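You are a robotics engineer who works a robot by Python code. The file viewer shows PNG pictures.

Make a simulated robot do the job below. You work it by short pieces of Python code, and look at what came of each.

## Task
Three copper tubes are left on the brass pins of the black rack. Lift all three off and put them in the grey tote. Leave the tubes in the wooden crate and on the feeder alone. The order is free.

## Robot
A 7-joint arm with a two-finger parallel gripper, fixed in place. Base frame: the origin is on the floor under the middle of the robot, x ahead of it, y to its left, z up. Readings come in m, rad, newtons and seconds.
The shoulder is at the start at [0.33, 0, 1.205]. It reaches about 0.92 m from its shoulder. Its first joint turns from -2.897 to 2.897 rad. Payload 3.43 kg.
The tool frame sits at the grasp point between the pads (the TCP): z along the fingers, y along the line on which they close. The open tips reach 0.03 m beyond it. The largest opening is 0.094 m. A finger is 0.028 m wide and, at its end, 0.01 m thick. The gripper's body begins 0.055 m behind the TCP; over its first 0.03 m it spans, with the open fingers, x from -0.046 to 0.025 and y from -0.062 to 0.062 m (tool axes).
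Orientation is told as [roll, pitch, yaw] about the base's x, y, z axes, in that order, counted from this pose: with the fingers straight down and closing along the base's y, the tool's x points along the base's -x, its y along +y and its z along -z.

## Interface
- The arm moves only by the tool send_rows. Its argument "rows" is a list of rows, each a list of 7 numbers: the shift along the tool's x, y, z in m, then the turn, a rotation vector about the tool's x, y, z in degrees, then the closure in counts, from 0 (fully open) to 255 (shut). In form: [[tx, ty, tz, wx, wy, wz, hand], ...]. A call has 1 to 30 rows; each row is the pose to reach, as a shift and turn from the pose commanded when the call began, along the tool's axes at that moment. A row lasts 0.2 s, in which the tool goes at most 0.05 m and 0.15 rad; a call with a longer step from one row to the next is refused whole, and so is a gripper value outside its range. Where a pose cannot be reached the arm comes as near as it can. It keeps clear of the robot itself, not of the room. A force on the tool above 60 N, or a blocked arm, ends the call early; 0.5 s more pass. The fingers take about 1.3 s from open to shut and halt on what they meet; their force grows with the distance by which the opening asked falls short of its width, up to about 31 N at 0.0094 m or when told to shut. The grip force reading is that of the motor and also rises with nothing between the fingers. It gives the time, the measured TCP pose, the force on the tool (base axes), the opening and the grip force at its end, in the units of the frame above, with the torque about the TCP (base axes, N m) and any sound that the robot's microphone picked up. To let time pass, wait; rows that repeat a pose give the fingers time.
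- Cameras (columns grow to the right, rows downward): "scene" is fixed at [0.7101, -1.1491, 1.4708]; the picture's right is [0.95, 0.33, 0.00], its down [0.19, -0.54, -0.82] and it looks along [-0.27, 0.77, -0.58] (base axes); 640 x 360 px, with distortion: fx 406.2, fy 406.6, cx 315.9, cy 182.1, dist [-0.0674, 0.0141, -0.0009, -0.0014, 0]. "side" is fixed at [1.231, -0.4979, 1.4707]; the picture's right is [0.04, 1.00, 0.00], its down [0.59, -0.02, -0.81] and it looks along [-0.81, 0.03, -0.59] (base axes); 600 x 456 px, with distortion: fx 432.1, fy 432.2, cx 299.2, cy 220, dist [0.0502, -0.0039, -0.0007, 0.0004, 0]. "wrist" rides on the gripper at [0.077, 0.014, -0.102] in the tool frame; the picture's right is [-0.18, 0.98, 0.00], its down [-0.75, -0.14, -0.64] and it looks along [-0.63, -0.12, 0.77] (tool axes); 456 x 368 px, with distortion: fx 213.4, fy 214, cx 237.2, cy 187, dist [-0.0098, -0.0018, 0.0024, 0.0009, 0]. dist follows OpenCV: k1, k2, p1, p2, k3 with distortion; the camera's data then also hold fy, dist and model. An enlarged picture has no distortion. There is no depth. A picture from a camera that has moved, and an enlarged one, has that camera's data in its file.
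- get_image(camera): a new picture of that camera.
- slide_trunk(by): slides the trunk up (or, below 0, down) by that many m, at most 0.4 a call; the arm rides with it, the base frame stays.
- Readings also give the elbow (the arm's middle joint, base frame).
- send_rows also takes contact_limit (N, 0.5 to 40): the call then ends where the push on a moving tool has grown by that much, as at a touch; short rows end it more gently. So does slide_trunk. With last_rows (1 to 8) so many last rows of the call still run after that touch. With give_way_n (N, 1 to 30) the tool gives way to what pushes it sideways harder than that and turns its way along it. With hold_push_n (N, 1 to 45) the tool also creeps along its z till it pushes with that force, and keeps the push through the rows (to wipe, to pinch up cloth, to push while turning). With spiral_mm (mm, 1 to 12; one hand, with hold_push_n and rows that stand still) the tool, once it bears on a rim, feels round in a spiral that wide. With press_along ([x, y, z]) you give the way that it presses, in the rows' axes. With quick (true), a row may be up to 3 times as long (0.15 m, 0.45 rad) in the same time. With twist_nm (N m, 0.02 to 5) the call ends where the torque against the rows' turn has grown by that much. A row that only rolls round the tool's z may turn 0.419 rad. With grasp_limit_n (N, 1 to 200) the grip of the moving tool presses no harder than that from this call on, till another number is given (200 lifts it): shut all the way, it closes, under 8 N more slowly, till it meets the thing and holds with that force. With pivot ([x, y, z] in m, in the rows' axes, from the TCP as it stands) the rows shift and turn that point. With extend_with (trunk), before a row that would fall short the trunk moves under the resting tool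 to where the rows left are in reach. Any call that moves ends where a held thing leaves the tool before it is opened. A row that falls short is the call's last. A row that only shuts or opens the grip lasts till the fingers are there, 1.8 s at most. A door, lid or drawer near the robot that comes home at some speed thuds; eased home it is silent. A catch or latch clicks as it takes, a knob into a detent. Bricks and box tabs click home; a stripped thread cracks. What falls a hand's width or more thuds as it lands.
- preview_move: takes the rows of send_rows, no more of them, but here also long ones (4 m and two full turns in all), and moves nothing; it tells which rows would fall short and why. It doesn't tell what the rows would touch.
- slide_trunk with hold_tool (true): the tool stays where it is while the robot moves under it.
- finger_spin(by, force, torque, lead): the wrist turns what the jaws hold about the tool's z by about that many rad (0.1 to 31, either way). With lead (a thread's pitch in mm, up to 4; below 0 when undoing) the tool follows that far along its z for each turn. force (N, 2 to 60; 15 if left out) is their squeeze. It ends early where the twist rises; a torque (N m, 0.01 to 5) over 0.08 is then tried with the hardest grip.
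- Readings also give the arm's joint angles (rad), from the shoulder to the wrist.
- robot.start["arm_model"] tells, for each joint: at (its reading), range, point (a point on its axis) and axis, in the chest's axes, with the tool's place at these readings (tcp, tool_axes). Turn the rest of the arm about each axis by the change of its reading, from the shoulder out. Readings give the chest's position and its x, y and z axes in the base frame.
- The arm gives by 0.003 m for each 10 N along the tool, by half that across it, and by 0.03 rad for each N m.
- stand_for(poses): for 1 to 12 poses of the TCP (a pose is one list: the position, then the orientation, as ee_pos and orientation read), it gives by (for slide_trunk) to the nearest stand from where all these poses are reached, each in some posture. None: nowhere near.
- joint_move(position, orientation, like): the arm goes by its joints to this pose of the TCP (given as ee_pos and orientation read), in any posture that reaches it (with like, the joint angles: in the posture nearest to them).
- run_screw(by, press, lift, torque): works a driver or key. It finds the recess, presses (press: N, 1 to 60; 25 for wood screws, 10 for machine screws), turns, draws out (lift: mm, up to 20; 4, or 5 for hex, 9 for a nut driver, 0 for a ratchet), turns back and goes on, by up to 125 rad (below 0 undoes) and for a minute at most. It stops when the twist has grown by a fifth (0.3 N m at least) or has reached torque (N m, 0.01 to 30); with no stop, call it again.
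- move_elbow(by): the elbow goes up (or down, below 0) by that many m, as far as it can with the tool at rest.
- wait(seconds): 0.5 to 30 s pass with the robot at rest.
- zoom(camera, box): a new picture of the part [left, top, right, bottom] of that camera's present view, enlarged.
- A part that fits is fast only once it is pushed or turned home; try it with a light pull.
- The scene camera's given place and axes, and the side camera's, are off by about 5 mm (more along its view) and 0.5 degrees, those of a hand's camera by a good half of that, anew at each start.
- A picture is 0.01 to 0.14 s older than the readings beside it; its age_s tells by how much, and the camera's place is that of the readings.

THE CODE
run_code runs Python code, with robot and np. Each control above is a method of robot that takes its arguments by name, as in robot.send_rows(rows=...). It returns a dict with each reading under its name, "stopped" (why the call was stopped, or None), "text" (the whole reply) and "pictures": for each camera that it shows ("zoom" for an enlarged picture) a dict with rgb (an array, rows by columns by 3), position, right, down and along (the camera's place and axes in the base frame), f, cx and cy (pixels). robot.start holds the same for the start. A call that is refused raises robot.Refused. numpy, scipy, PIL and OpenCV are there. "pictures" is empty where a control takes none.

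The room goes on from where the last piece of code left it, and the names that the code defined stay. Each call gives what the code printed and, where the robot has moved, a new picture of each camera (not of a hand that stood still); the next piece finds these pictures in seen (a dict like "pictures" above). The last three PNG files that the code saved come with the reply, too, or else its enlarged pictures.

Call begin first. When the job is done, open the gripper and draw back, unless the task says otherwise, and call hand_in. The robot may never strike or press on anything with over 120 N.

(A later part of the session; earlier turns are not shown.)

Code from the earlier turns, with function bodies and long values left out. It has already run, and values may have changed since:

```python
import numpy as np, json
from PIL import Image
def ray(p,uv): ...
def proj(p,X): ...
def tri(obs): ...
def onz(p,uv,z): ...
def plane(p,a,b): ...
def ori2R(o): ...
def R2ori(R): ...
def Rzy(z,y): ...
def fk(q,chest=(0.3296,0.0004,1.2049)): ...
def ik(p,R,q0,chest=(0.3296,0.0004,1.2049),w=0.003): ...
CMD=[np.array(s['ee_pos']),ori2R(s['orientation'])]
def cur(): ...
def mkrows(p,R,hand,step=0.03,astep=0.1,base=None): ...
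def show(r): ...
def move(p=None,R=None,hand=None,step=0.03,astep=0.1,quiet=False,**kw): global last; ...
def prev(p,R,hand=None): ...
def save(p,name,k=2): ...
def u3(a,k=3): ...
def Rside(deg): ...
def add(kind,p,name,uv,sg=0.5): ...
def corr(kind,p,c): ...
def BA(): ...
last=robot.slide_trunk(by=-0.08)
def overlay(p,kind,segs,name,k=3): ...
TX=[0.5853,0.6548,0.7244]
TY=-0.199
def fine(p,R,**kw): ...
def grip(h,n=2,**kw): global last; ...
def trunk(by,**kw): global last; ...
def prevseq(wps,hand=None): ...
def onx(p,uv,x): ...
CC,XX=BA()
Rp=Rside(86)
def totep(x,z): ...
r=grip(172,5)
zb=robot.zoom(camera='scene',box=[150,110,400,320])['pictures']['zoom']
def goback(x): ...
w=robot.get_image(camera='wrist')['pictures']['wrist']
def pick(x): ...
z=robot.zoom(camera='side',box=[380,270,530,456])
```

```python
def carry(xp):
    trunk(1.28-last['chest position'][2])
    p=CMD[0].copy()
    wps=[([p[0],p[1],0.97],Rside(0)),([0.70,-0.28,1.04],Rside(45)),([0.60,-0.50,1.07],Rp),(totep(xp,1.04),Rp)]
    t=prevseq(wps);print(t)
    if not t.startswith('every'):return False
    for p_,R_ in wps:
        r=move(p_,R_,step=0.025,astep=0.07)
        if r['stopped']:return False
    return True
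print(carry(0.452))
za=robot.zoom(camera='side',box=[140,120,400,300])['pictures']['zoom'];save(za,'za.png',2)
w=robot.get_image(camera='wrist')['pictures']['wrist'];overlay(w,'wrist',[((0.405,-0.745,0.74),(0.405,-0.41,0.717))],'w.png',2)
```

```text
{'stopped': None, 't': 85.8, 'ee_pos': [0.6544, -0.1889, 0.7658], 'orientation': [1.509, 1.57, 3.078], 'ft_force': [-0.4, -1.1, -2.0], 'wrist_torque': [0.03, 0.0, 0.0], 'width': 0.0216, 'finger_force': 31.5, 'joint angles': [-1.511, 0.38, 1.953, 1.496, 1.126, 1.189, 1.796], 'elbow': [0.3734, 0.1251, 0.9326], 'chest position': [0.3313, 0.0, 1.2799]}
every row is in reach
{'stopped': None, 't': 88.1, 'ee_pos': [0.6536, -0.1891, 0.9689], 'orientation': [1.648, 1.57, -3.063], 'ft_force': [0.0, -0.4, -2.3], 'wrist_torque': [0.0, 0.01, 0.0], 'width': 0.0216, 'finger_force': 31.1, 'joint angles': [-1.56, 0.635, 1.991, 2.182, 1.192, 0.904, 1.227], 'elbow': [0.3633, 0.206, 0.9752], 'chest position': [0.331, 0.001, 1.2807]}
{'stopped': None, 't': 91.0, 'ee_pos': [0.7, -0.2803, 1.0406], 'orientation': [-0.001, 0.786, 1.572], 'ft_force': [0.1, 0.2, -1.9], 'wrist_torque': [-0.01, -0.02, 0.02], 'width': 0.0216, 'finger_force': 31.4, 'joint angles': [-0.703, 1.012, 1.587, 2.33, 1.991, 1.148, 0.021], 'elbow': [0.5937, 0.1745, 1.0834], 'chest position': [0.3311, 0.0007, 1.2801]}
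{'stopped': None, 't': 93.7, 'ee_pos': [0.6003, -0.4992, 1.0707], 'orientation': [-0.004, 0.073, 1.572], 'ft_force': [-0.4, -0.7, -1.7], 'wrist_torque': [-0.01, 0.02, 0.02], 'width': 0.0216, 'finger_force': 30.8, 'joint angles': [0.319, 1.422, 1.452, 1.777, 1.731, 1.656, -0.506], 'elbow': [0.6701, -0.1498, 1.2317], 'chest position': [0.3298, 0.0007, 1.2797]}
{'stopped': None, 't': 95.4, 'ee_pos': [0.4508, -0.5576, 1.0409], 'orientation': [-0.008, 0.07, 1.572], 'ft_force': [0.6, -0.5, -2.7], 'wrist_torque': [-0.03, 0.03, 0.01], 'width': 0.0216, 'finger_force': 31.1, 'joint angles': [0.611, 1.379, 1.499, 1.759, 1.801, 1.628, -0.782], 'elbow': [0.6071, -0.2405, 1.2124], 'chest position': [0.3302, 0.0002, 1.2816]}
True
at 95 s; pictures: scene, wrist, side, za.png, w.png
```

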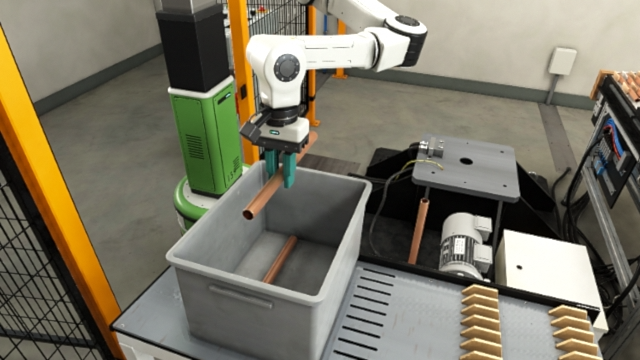

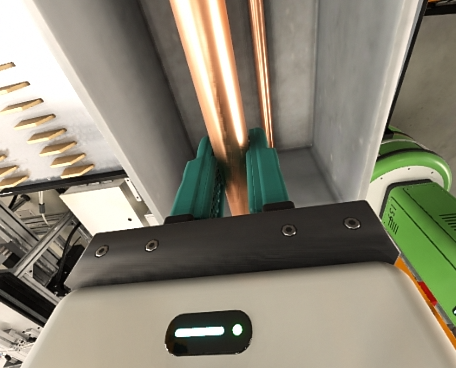

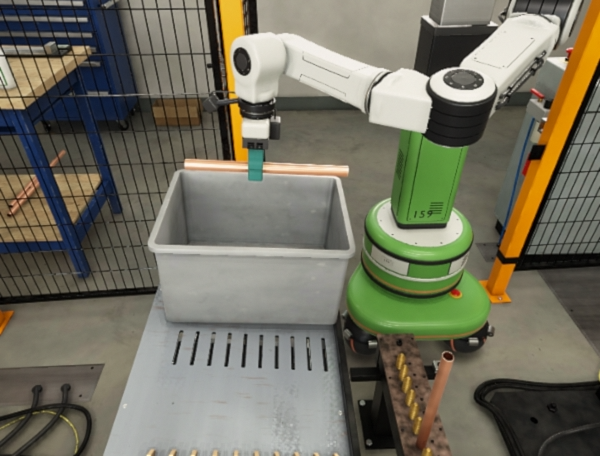

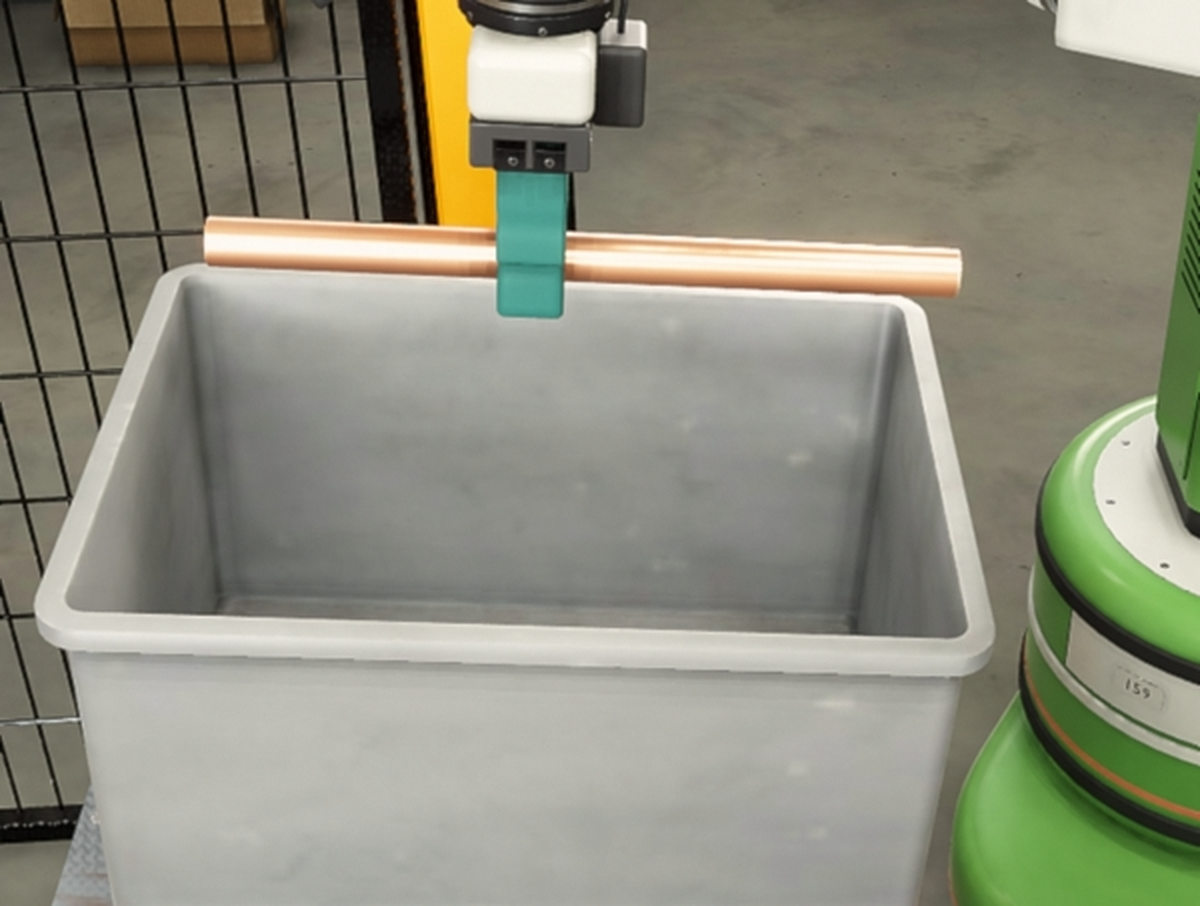

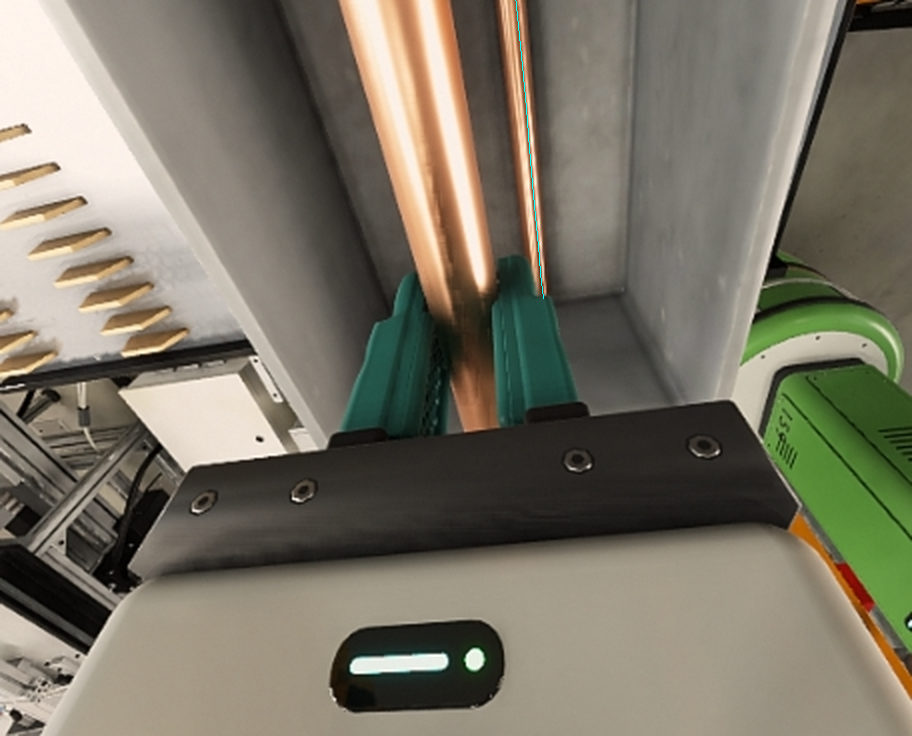

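```python
zq=corr('side',za,CC['side']);pm,Rm=cur()
for uv in ((205,241),(962,273),(531,255)):
    X=onx(zq,u3(uv,2),pm[0]);print(X,Rm.T@(X-pm))
print(robot.wait(seconds=1)['text'])
za=robot.zoom(camera='side',box=[140,120,400,300])['pictures']['zoom'];save(za,'za.png',2)
```

```text
[ 0.4508 -0.7007  1.0387] [0.1426 0.0003 0.0122]
[ 0.4508 -0.3695  1.0169] [-0.1893 -0.0001  0.0107]
[ 0.4508 -0.5601  1.0293] [0.0017 0.0001 0.0117]
t: 96.4
ee_pos: [0.4506, -0.5578, 1.0408]
orientation: [-0.002, 0.067, 1.572]
ft_force: [0.2, 0.7, -1.9]
mean force: [-0.36, -0.05, -1.75]
wrist_torque: [-0.03, 0.02, 0.01]
width: 0.0216
finger_force: 30.5
joint angles: [0.613, 1.379, 1.497, 1.756, 1.796, 1.63, -0.777]
elbow: [0.6071, -0.2405, 1.2124]
trunk travel left (down, up): [-0.476, 0.134]
chest position: [0.3301, 0.0001, 1.2816]
chest axes: [[1.0, 0.0, -0.0002], [0.0, 1.0, 0.0001], [0.0002, -0.0001, 1.0]]
at 96 s; pictures: scene, wrist, side, za.png
```

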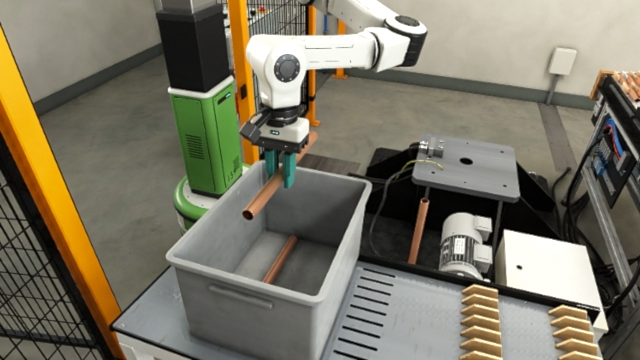

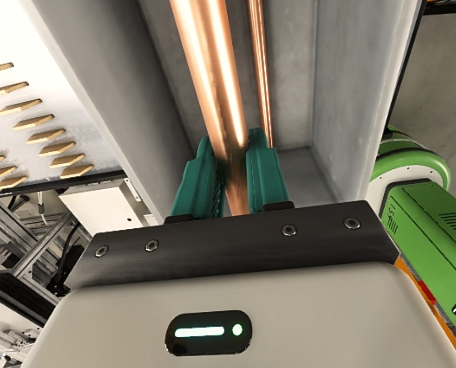

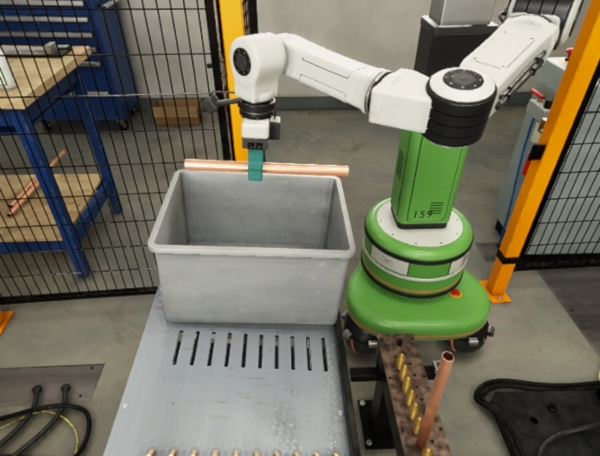

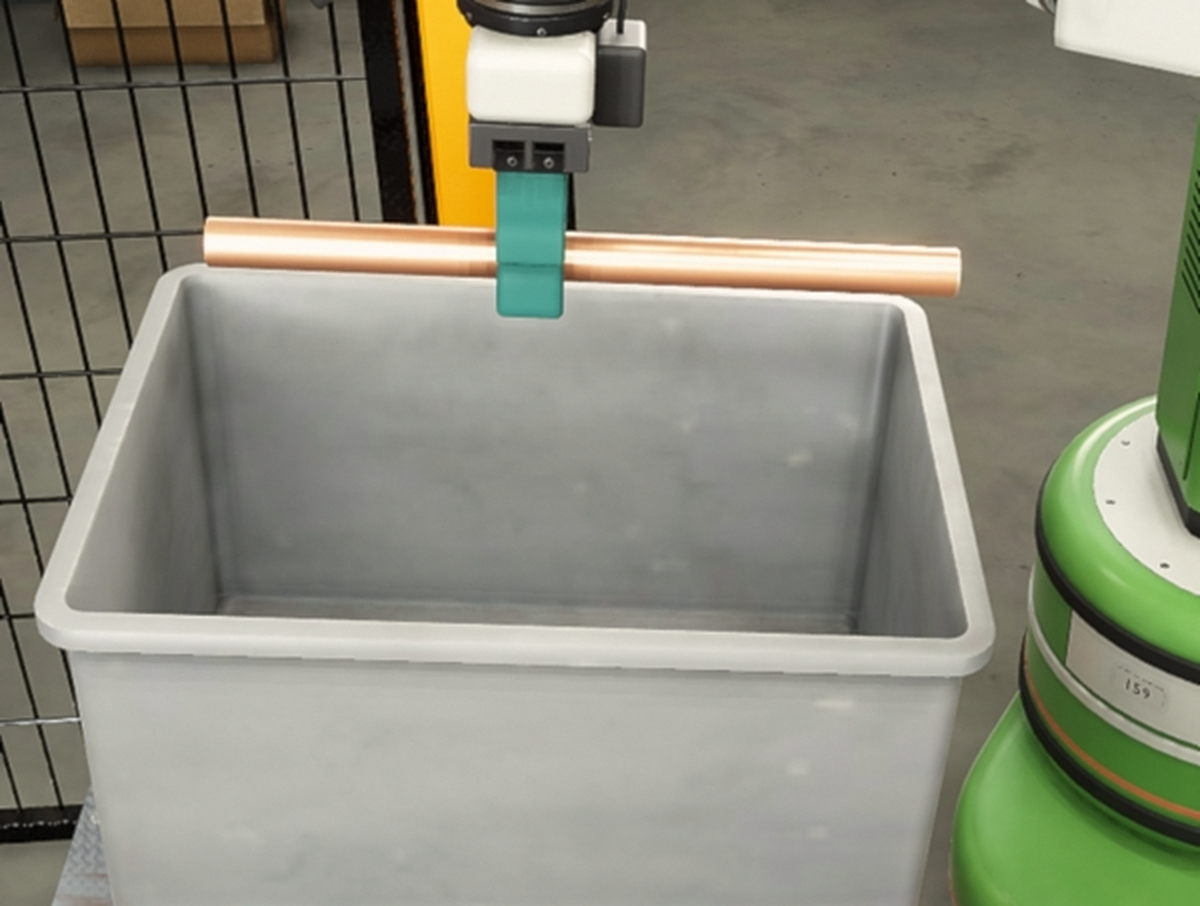

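```python
zq2=corr('side',z['pictures']['zoom'],CC['side']);print('top after 0.1 lift',onx(zq2,(274,73),0.653))
trunk(-0.02)
OFF=np.array([0,-0.0233,0.0016])
print(prevseq([(totep(0.452,1.0)+OFF,Rp),(totep(0.452,0.748)+OFF,Rp)]))
move(totep(0.452,1.0)+OFF,Rp,step=0.01)
move(totep(0.452,0.87)+OFF,Rp,step=0.02,contact_limit=4)
za=robot.zoom(camera='side',box=[140,120,400,300])['pictures']['zoom'];save(za,'za.png',2)
```

```text
top after 0.1 lift [ 0.653  -0.2011  0.8474]
{'stopped': None, 't': 97.1, 'ee_pos': [0.4503, -0.5589, 1.0219], 'orientation': [-0.001, 0.065, 1.573], 'ft_force': [-0.6, 0.0, -2.8], 'wrist_torque': [-0.04, -0.01, -0.01], 'width': 0.0216, 'finger_force': 31.4, 'joint angles': [0.614, 1.379, 1.489, 1.751, 1.794, 1.637, -0.773], 'elbow': [0.6065, -0.2427, 1.1943], 'chest position': [0.3291, -0.0004, 1.2598]}
every row is in reach
{'stopped': None, 't': 98.3, 'ee_pos': [0.4505, -0.5822, 1.0014], 'orientation': [-0.005, 0.073, 1.571], 'ft_force': [0.9, -0.7, -2.1], 'wrist_torque': [-0.05, 0.0, -0.01], 'width': 0.0216, 'finger_force': 31.4, 'joint angles': [0.665, 1.363, 1.513, 1.646, 1.826, 1.592, -0.726], 'elbow': [0.5936, -0.2545, 1.1882], 'chest position': [0.3308, 0.0001, 1.2603]}
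{'stopped': None, 't': 103.8, 'ee_pos': [0.4504, -0.5919, 0.8701], 'orientation': [-0.005, 0.073, 1.573], 'ft_force': [0.2, -0.6, -1.9], 'wrist_torque': [-0.06, -0.02, 0.02], 'width': 0.0216, 'finger_force': 30.7, 'joint angles': [0.724, 1.206, 1.66, 1.449, 1.972, 1.389, -0.649], 'elbow': [0.5658, -0.2558, 1.1279], 'chest position': [0.3308, 0.0001, 1.2603]}
at 104 s; pictures: scene, wrist, side, za.png
```

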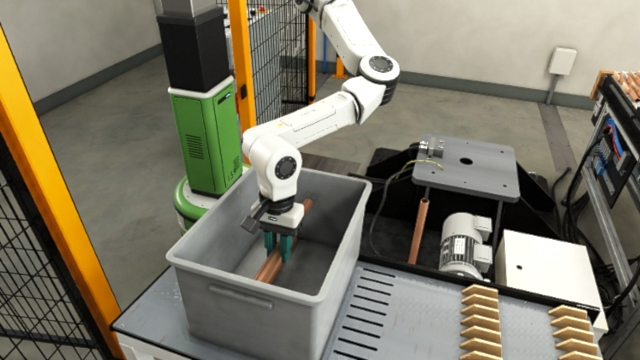

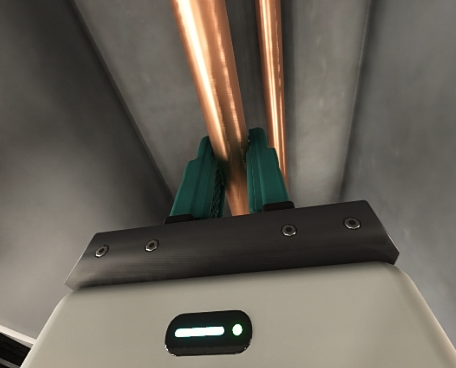

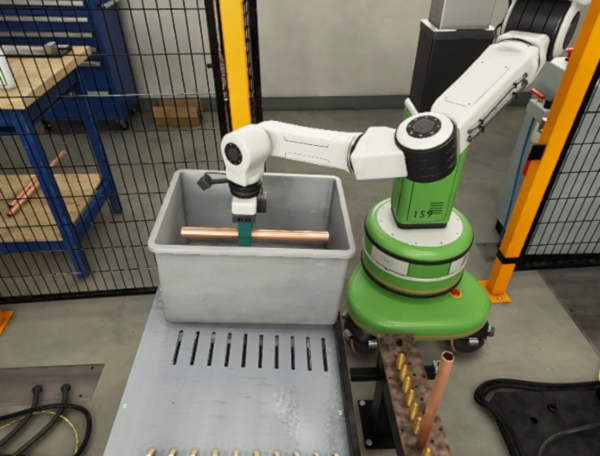

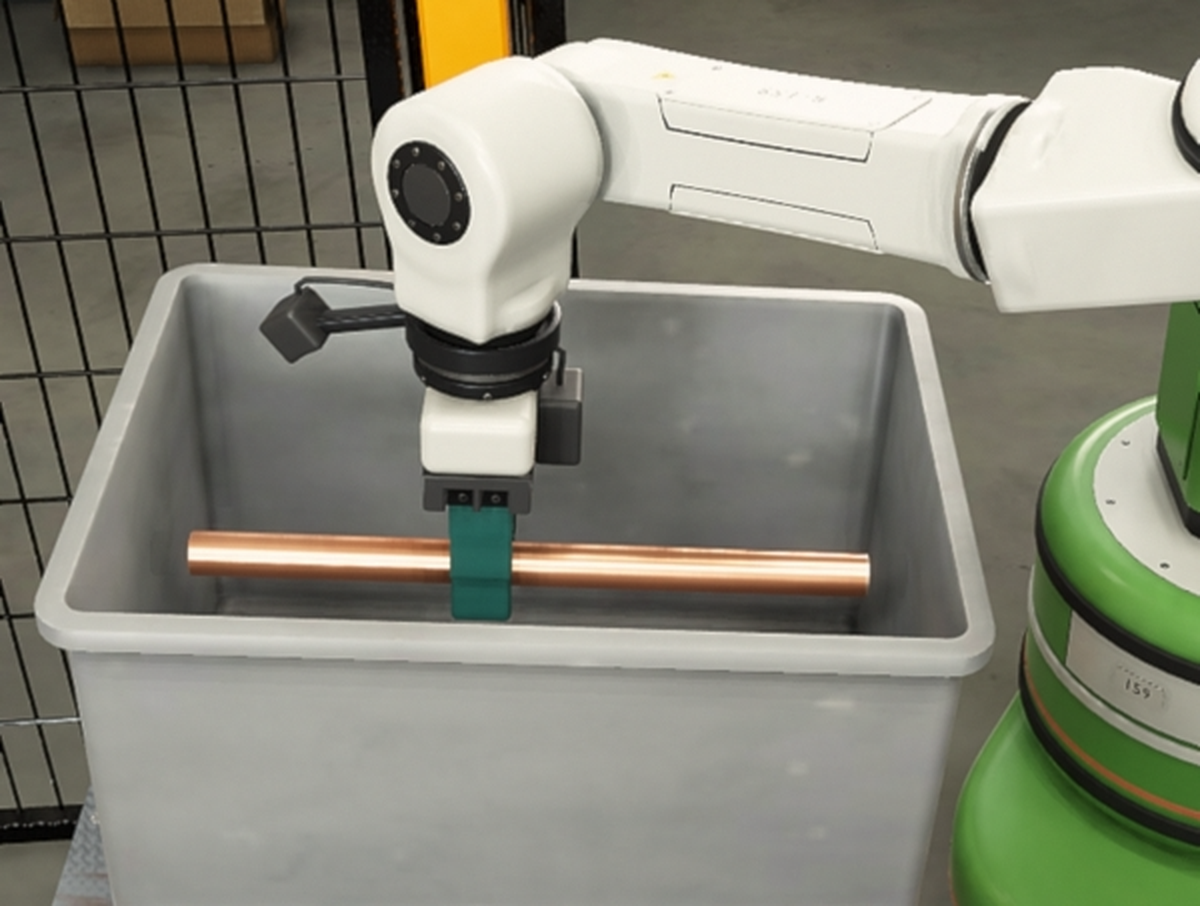

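```python
r=move(totep(0.452,0.775)+OFF,Rp,step=0.015,contact_limit=4)
if not r['stopped']:
    r=move(totep(0.452,0.745)+OFF,Rp,step=0.003,contact_limit=3)
zb=robot.zoom(camera='scene',box=[150,80,420,320])['pictures']['zoom'];save(zb,'zb.png',2)
```

```text
{'stopped': None, 't': 108.0, 'ee_pos': [0.4514, -0.5976, 0.7775], 'orientation': [-0.005, 0.073, 1.571], 'ft_force': [-0.9, 0.2, -1.7], 'wrist_torque': [-0.02, 0.0, 0.02], 'width': 0.0216, 'finger_force': 30.7, 'joint angles': [0.819, 1.1, 1.717, 1.199, 2.019, 1.22, -0.557], 'elbow': [0.5264, -0.2648, 1.0882], 'chest position': [0.3308, 0.0001, 1.2603]}
OFF/STOP 0.004272001872658768 0.006448585639112615 t: 110.9
ee_pos: [0.4508, -0.5999, 0.7507]
orientation: [-0.005, 0.073, 1.573]
ft_force: [0.5, 0.7, -1.0]
wrist_torque: [-0.07, 0.0, 0.02]
width: 0.0216
finger_force: 30.8
joint angles: [0.867, 1.068, 1.723, 1.094, 2.014, 1.164, -0.518]
elbow: [0.5087, -0.272, 1.0769]
joints allow a turn about the tool's z of: [3.491, -2.793]
trunk travel left (down, up): [-0.456, 0.154]
chest position: [0.3308, 0.0001, 1.2602]
chest axes: [[1.0, 0.0, -0.0002], [0.0, 1.0, 0.0002], [0.0002, -0.0002, 1.0]]
stopped in row 11: the force on the tool changed by as much as was asked; the commanded pose now lies on the row's line, as far along as the tool got
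at 111 s; pictures: scene, wrist, side, zb.png
```

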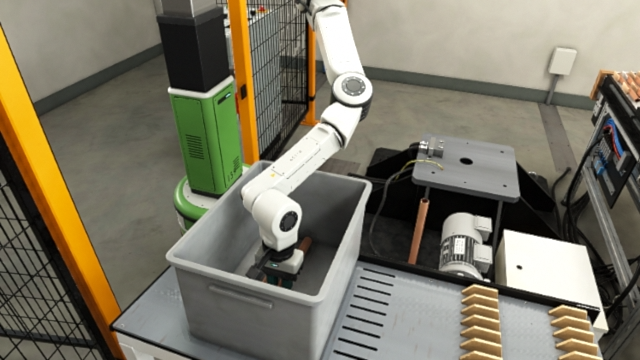

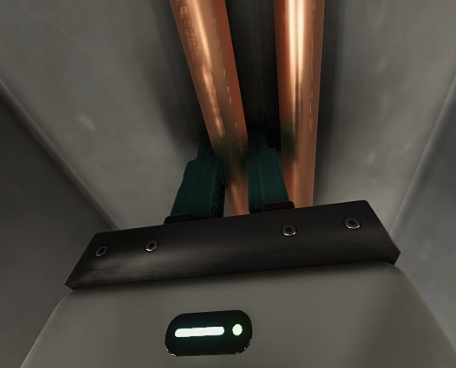

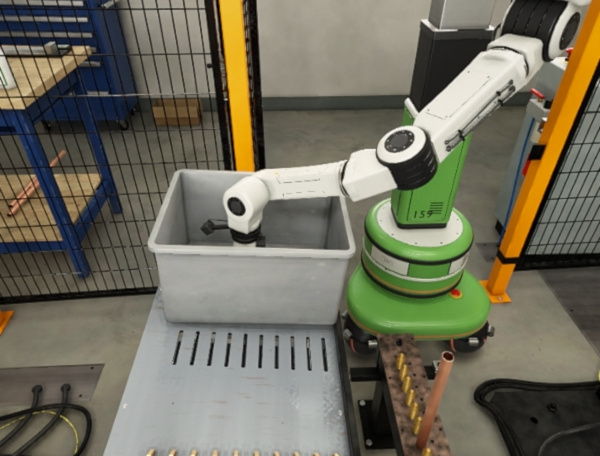

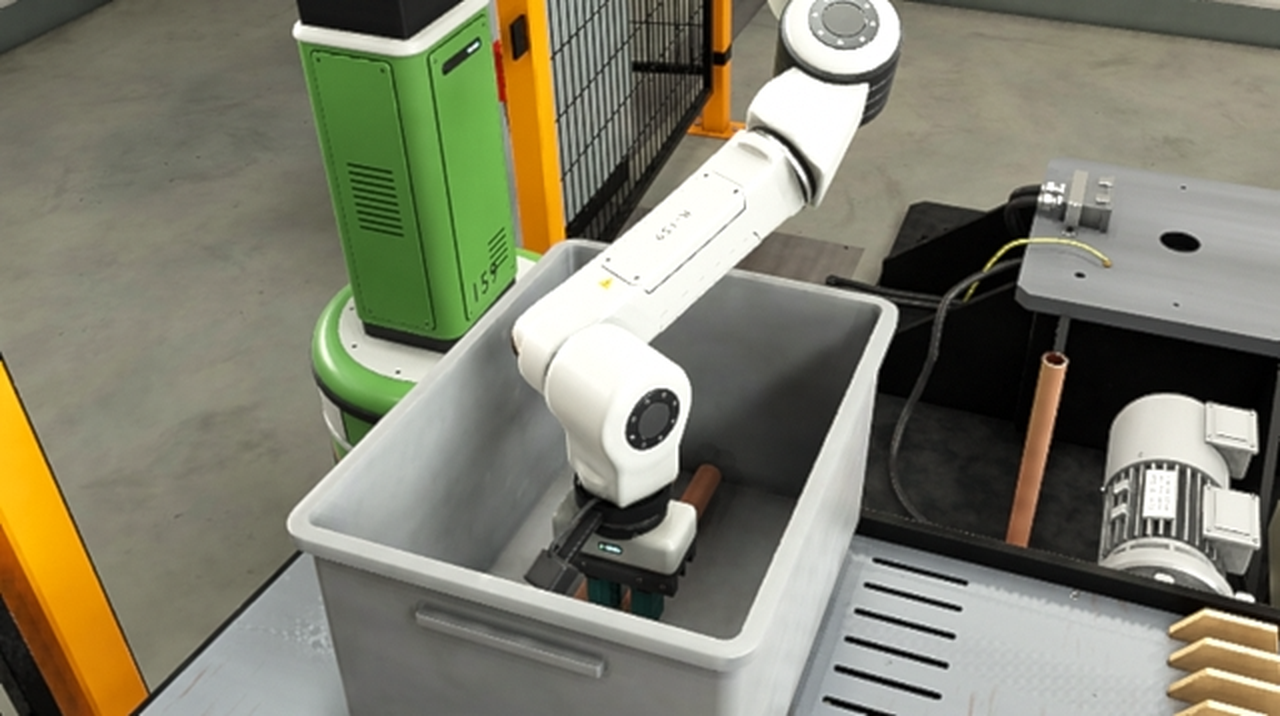

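```python
move(CMD[0]+[0,0,0.001],CMD[1],quiet=True)
r=grip(172,5)
move(totep(0.452,0.79)+OFF,Rp,step=0.01)
move(totep(0.452,1.02)+OFF,Rp,step=0.03)
wa=robot.get_image(camera='wrist')['pictures']['wrist'];save(wa,'wa.png',2)
print(goback(TX[2]))
w=robot.get_image(camera='wrist')['pictures']['wrist'];overlay(w,'wrist',[((x,TY,0.442),(x,TY,0.72)) for x in TX[2:]],'w.png',2)
```

```text
{'stopped': None, 't': 113.0, 'ee_pos': [0.4507, -0.6001, 0.7505], 'orientation': [-0.005, 0.073, 1.573], 'ft_force': [-0.4, 0.1, 0.7], 'wrist_torque': [-0.02, 0.01, 0.03], 'width': 0.0306, 'finger_force': 0.1, 'joint angles': [0.864, 1.068, 1.724, 1.101, 2.016, 1.166, -0.52], 'elbow': [0.5119, -0.2691, 1.0774], 'chest position': [0.3308, 0.0002, 1.2603]}
{'stopped': None, 't': 114.5, 'ee_pos': [0.453, -0.5959, 0.7921], 'orientation': [0.007, 0.07, 1.573], 'ft_force': [-0.8, 0.8, 0.9], 'wrist_torque': [0.02, -0.01, 0.01], 'width': 0.0306, 'finger_force': 0.1, 'joint angles': [0.794, 1.117, 1.71, 1.248, 2.004, 1.248, -0.567], 'elbow': [0.5353, -0.2634, 1.0974], 'chest position': [0.3308, 0.0001, 1.2603]}
{'stopped': None, 't': 116.5, 'ee_pos': [0.4543, -0.5808, 1.0236], 'orientation': [0.004, 0.07, 1.572], 'ft_force': [0.2, -0.2, -0.4], 'wrist_torque': [0.01, -0.04, 0.01], 'width': 0.0306, 'finger_force': 0.1, 'joint angles': [0.66, 1.412, 1.494, 1.651, 1.766, 1.604, -0.726], 'elbow': [0.5989, -0.2534, 1.2033], 'chest position': [0.3294, -0.0006, 1.2582]}
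every row is in reach
OFF/STOP 0.007619055059520129 0.0059921340032616874 t: 118.1
ee_pos: [0.587, -0.5011, 1.0672]
orientation: [0.006, 0.07, 1.571]
ft_force: [-0.1, -0.7, 0.7]
wrist_torque: [-0.03, -0.02, 0.02]
width: 0.0517
finger_force: 0.0
joint angles: [0.332, 1.468, 1.445, 1.791, 1.676, 1.651, -0.538]
elbow: [0.6672, -0.1576, 1.2249]
joints allow a turn about the tool's z of: [3.491, -2.443]
trunk travel left (down, up): [-0.456, 0.154]
chest position: [0.3294, -0.0006, 1.2583]
chest axes: [[1.0, -0.0001, -0.0002], [0.0001, 1.0, 0.0001], [0.0002, -0.0001, 1.0]]
{'stopped': None, 't': 120.4, 'ee_pos': [0.6949, -0.2608, 1.0416], 'orientation': [-0.004, 0.788, 1.566], 'ft_force': [-0.6, -0.4, -0.4], 'wrist_torque': [0.0, -0.01, 0.01], 'width': 0.0517, 'finger_force': 0.1, 'joint angles': [-0.756, 1.033, 1.545, 2.389, 1.929, 1.182, 0.023], 'elbow': [0.5897, 0.1891, 1.0682], 'chest position': [0.3305, -0.0009, 1.2593]}
{'stopped': None, 't': 122.7, 'ee_pos': [0.7196, -0.1182, 0.9007], 'orientation': [-2.743, 1.566, -1.177], 'ft_force': [1.1, 0.2, 0.6], 'wrist_torque': [0.03, 0.0, -0.02], 'width': 0.0517, 'finger_force': 0.1, 'joint angles': [-1.414, 0.583, 1.688, 1.819, 1.038, 1.189, 1.419], 'elbow': [0.3985, 0.1903, 0.9495], 'chest position': [0.3304, -0.0007, 1.2593]}
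{'stopped': None, 't': 125.0, 'ee_pos': [0.7193, -0.1191, 0.7612], 'orientation': [-2.315, 1.569, -0.75], 'ft_force': [0.2, 0.6, 0.7], 'wrist_torque': [0.0, 0.05, 0.01], 'width': 0.0517, 'finger_force': 0.1, 'joint angles': [-1.417, 0.576, 1.681, 1.819, 1.049, 1.199, 1.414], 'elbow': [0.3999, 0.1912, 0.8087], 'chest position': [0.3289, 0.0007, 1.1217]}
every row is in reach
{'stopped': None, 't': 127.1, 'ee_pos': [0.7258, -0.1329, 0.6065], 'orientation': [-2.936, 1.565, -1.363], 'ft_force': [-1.3, -0.4, -0.9], 'wrist_torque': [0.02, 0.02, -0.03], 'width': 0.0517, 'finger_force': 0.2, 'joint angles': [-1.084, 0.456, 1.478, 1.215, 1.025, 1.337, 1.861], 'elbow': [0.4414, 0.1299, 0.7935], 'chest position': [0.3289, 0.0007, 1.1217]}
True
at 127 s; pictures: scene, wrist, side, wa.png, w.png
```

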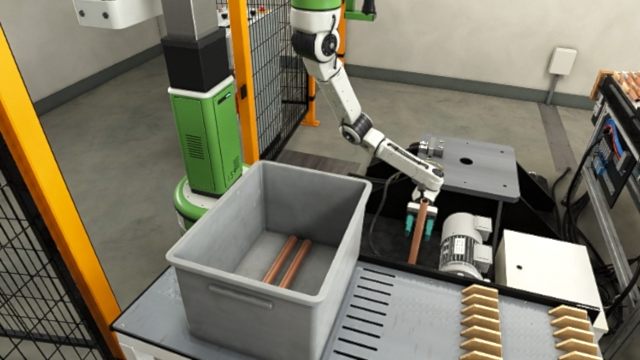

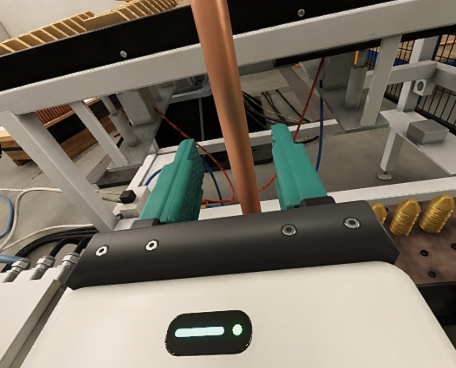

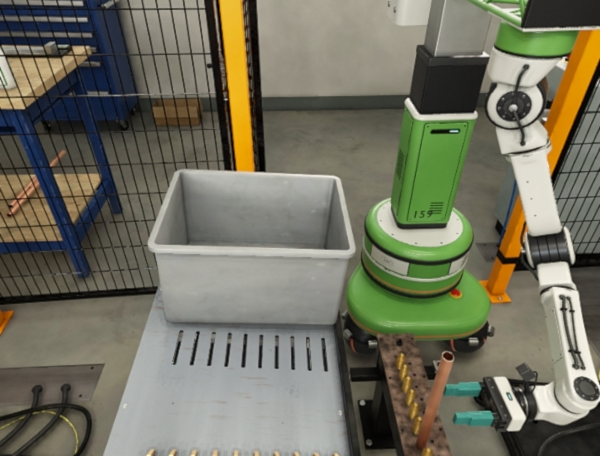

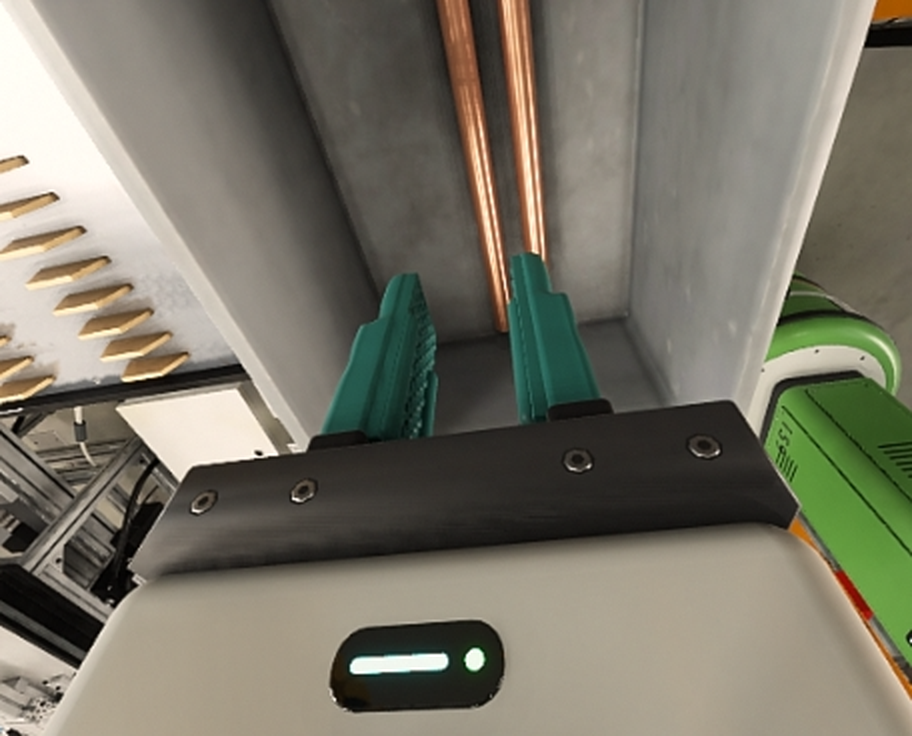

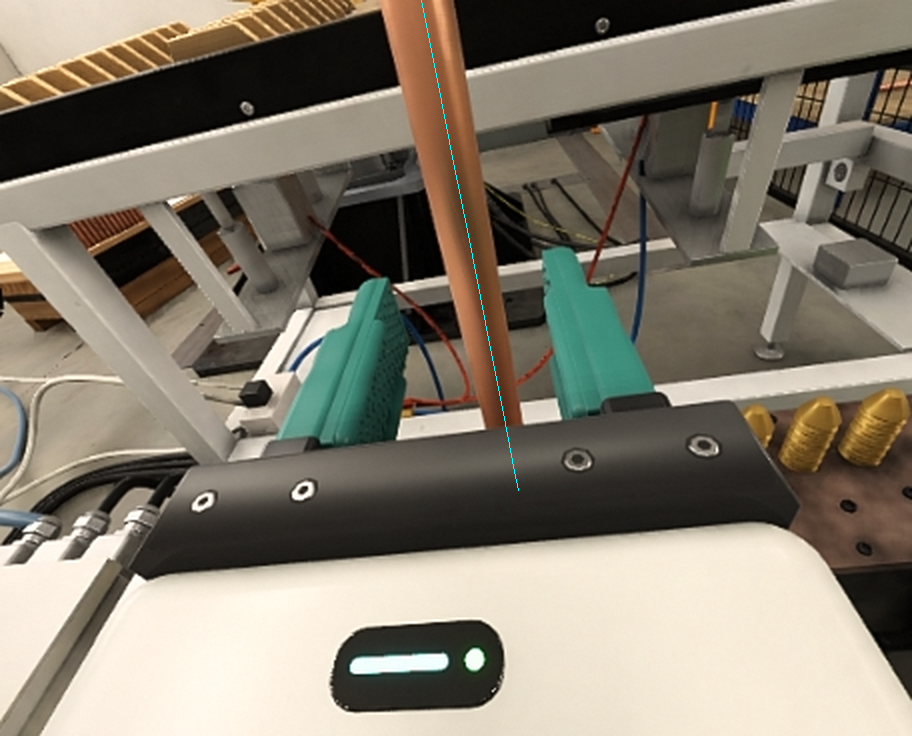

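```python
x=TX[2]+0.0005
r=move([x,-0.189,0.603],Rside(0),step=0.01,contact_limit=6)
pm,_=cur()
if abs(pm[0]-x)>0.0015 or abs(pm[1]+0.189)>0.0025:
    move(CMD[0]+0.7*np.array([x-pm[0],-0.189-pm[1],0]),CMD[1],step=0.002)
grip(180);r=grip(255,4)
ims=[]
def snap():
    zz=robot.zoom(camera='side',box=[400,300,520,456])['pictures']['zoom'];ims.append(zz);return zz
snap()
if 0.019<r['width']<0.024 and np.linalg.norm(r['ft_force'])<8:
    r=trunk(0.015,contact_limit=12);snap()
    if not r['stopped']:
        r=trunk(0.02,contact_limit=12);snap()
Image.fromarray(np.hstack([i['rgb'] for i in ims])).save('z1.png')
```

```text
{'stopped': None, 't': 129.7, 'ee_pos': [0.727, -0.1879, 0.6024], 'orientation': [-3.06, 1.568, -1.489], 'ft_force': [-0.3, 0.4, 0.0], 'wrist_torque': [0.03, -0.01, 0.01], 'width': 0.0517, 'finger_force': 0.0, 'joint angles': [-0.955, 0.422, 1.442, 1.21, 1.033, 1.237, 1.864], 'elbow': [0.4482, 0.1068, 0.787], 'chest position': [0.3289, 0.0007, 1.1216]}
{'stopped': None, 't': 130.3, 'ee_pos': [0.7261, -0.1895, 0.6018], 'orientation': [-3.007, 1.567, -1.435], 'ft_force': [0.9, -0.6, -0.8], 'wrist_torque': [0.03, 0.01, -0.01], 'width': 0.0517, 'finger_force': 0.0, 'joint angles': [-0.963, 0.419, 1.449, 1.216, 1.037, 1.234, 1.862], 'elbow': [0.4495, 0.106, 0.7867], 'chest position': [0.3289, 0.0006, 1.1216]}
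{'stopped': None, 't': 131.5, 'ee_pos': [0.7261, -0.1879, 0.6035], 'orientation': [-3.055, 1.567, -1.481], 'ft_force': [0.9, -0.1, -0.6], 'wrist_torque': [0.01, 0.0, 0.0], 'width': 0.0275, 'finger_force': 0.1, 'joint angles': [-0.967, 0.419, 1.45, 1.22, 1.037, 1.234, 1.861], 'elbow': [0.4495, 0.106, 0.7867], 'chest position': [0.3289, 0.0006, 1.1216]}
{'stopped': None, 't': 132.9, 'ee_pos': [0.7263, -0.1878, 0.6033], 'orientation': [0.21, 1.567, 1.783], 'ft_force': [-0.3, 0.1, -0.3], 'wrist_torque': [0.04, -0.03, -0.05], 'width': 0.0219, 'finger_force': 31.7, 'joint angles': [-0.974, 0.421, 1.459, 1.229, 1.045, 1.227, 1.85], 'elbow': [0.45, 0.1071, 0.7864], 'chest position': [0.3289, 0.0006, 1.1216]}
{'stopped': None, 't': 134.3, 'ee_pos': [0.7255, -0.189, 0.6173], 'orientation': [-0.103, 1.566, 1.472], 'ft_force': [0.1, 0.8, -2.3], 'wrist_torque': [0.12, -0.04, -0.01], 'width': 0.0219, 'finger_force': 31.2, 'joint angles': [-0.977, 0.415, 1.454, 1.234, 1.052, 1.232, 1.847], 'elbow': [0.4482, 0.1065, 0.8001], 'chest position': [0.3297, 0.0005, 1.1354]}
{'stopped': None, 't': 136.1, 'ee_pos': [0.7257, -0.1897, 0.6382], 'orientation': [-0.149, 1.565, 1.424], 'ft_force': [0.2, 0.8, -2.1], 'wrist_torque': [0.19, -0.01, -0.03], 'width': 0.0219, 'finger_force': 30.7, 'joint angles': [-0.984, 0.415, 1.459, 1.244, 1.056, 1.229, 1.84], 'elbow': [0.4465, 0.1057, 0.8147], 'chest position': [0.3299, 0.0, 1.1538]}
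at 136 s; pictures: scene, wrist, side, z1.png
```

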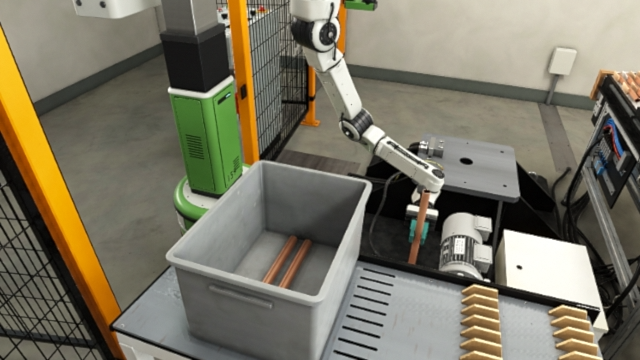

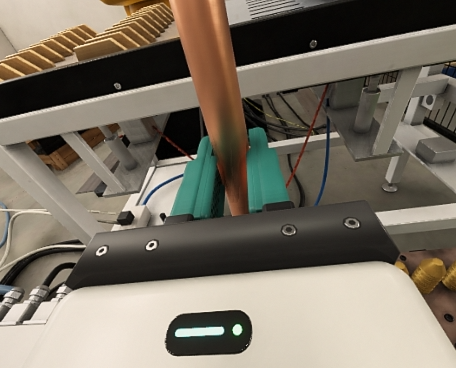

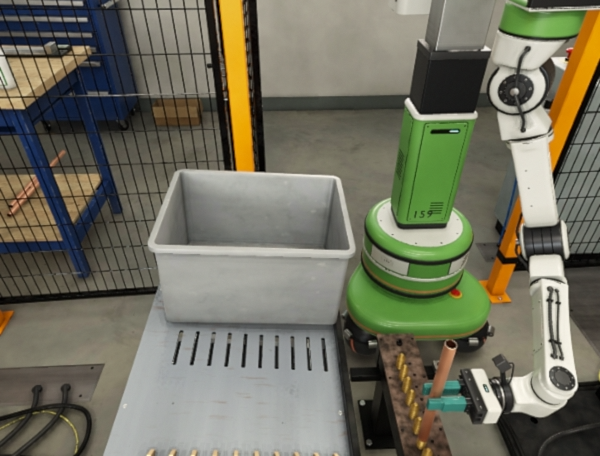

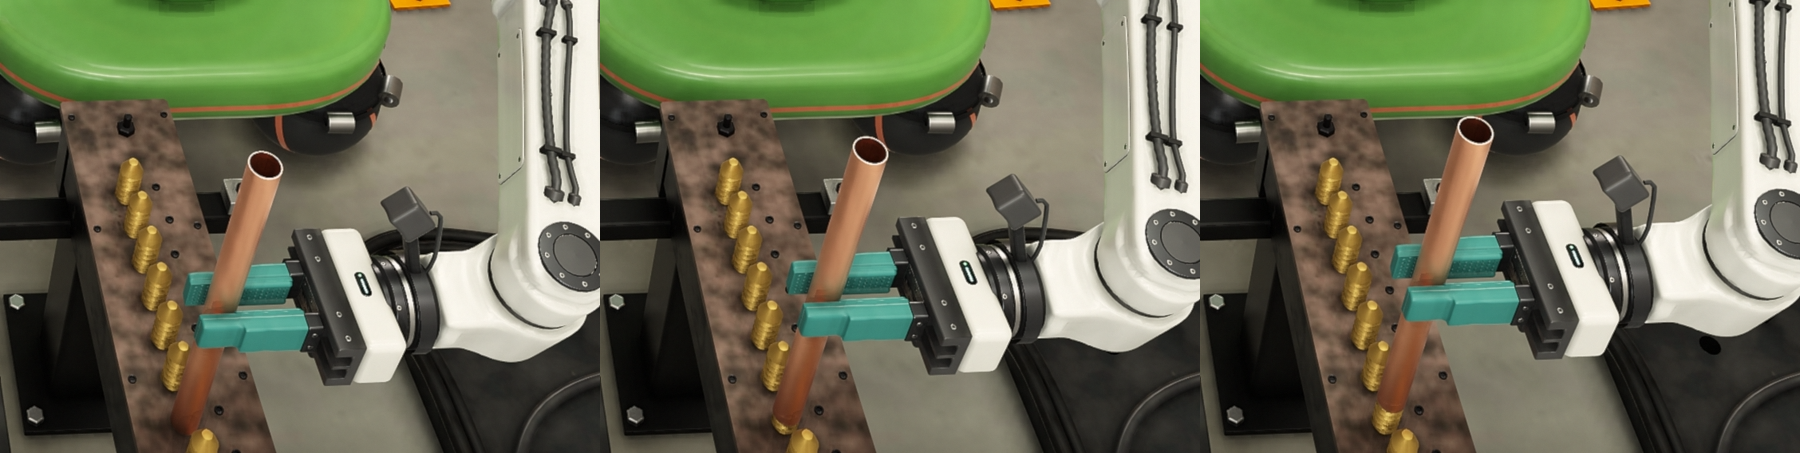

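```python
r=trunk(0.07,contact_limit=12)
zz=snap();Image.fromarray(zz['rgb']).save('z1.png')
```

```text
{'stopped': None, 't': 141.3, 'ee_pos': [0.7264, -0.1895, 0.708], 'orientation': [-1.903, 1.571, -0.331], 'ft_force': [-0.1, -0.4, -2.5], 'wrist_torque': [0.02, -0.01, 0.02], 'width': 0.0219, 'finger_force': 30.6, 'joint angles': [-0.969, 0.414, 1.445, 1.225, 1.051, 1.236, 1.854], 'elbow': [0.4481, 0.1053, 0.8913], 'chest position': [0.3297, 0.0008, 1.2275]}
at 141 s; pictures: scene, wrist, side, z1.png
```

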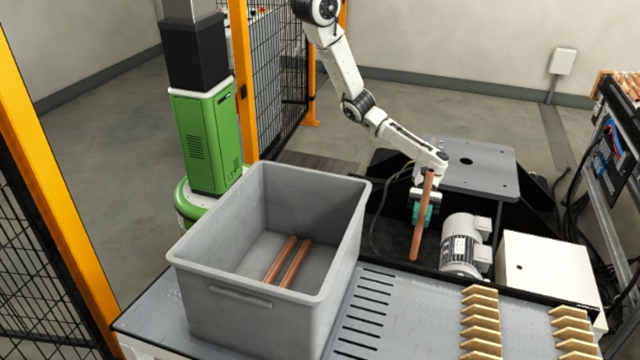

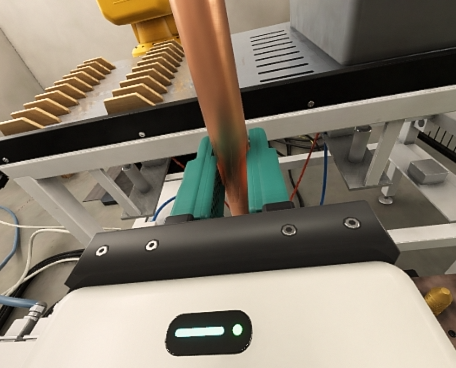

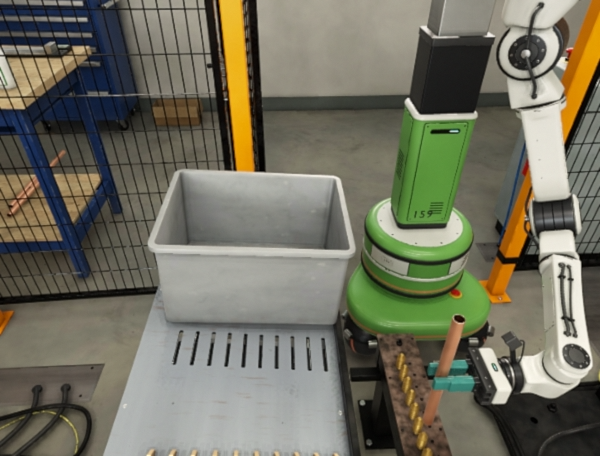

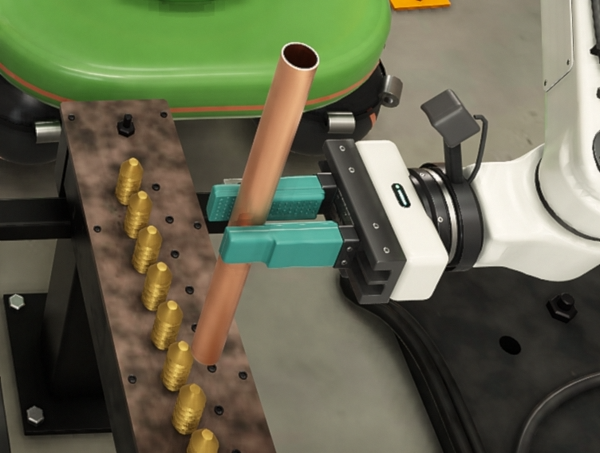

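```python
print(carry(0.494))
za=robot.zoom(camera='side',box=[140,120,400,300])['pictures']['zoom'];save(za,'za.png',2)
w=robot.get_image(camera='wrist')['pictures']['wrist'];overlay(w,'wrist',[((0.405,-0.745,0.74),(0.405,-0.41,0.717)),((0.451,-0.745,0.74),(0.451,-0.41,0.717))],'w.png',2)
```

```text
{'stopped': None, 't': 142.6, 'ee_pos': [0.725, -0.1893, 0.7586], 'orientation': [2.933, 1.572, -1.777], 'ft_force': [0.3, -0.1, -1.9], 'wrist_torque': [0.01, 0.02, 0.01], 'width': 0.0219, 'finger_force': 31.7, 'joint angles': [-0.977, 0.414, 1.454, 1.236, 1.051, 1.232, 1.848], 'elbow': [0.4469, 0.1068, 0.9394], 'chest position': [0.3304, -0.0001, 1.2765]}
every row is in reach
{'stopped': None, 't': 144.8, 'ee_pos': [0.7246, -0.1894, 0.9702], 'orientation': [-0.812, 1.571, 0.759], 'ft_force': [0.0, 0.8, -2.1], 'wrist_torque': [0.04, -0.03, 0.0], 'width': 0.0219, 'finger_force': 31.3, 'joint angles': [-1.278, 0.593, 1.679, 1.984, 1.15, 0.979, 1.23], 'elbow': [0.4232, 0.1879, 0.9706], 'chest position': [0.3316, 0.0009, 1.2789]}
{'stopped': None, 't': 147.5, 'ee_pos': [0.6997, -0.2804, 1.0412], 'orientation': [0.0, 0.788, 1.577], 'ft_force': [-0.2, -0.2, -1.9], 'wrist_torque': [0.0, -0.02, -0.03], 'width': 0.0219, 'finger_force': 30.6, 'joint angles': [-0.707, 1.058, 1.611, 2.332, 1.983, 1.101, -0.003], 'elbow': [0.6024, 0.181, 1.098], 'chest position': [0.3316, 0.001, 1.2791]}
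{'stopped': None, 't': 150.2, 'ee_pos': [0.601, -0.4993, 1.0707], 'orientation': [-0.003, 0.072, 1.573], 'ft_force': [0.1, 0.4, -1.7], 'wrist_torque': [0.0, 0.0, 0.0], 'width': 0.0219, 'finger_force': 31.5, 'joint angles': [0.311, 1.459, 1.485, 1.777, 1.7, 1.616, -0.506], 'elbow': [0.6695, -0.1484, 1.2416], 'chest position': [0.3316, 0.0009, 1.2791]}
{'stopped': None, 't': 151.7, 'ee_pos': [0.4943, -0.5557, 1.0416], 'orientation': [-0.003, 0.072, 1.573], 'ft_force': [0.2, 0.8, -1.0], 'wrist_torque': [-0.02, 0.0, 0.0], 'width': 0.0219, 'finger_force': 30.9, 'joint angles': [0.548, 1.431, 1.536, 1.721, 1.752, 1.573, -0.693], 'elbow': [0.626, -0.2232, 1.231], 'chest position': [0.3316, 0.0008, 1.2791]}
True
at 152 s; pictures: scene, wrist, side, za.png, w.png
```

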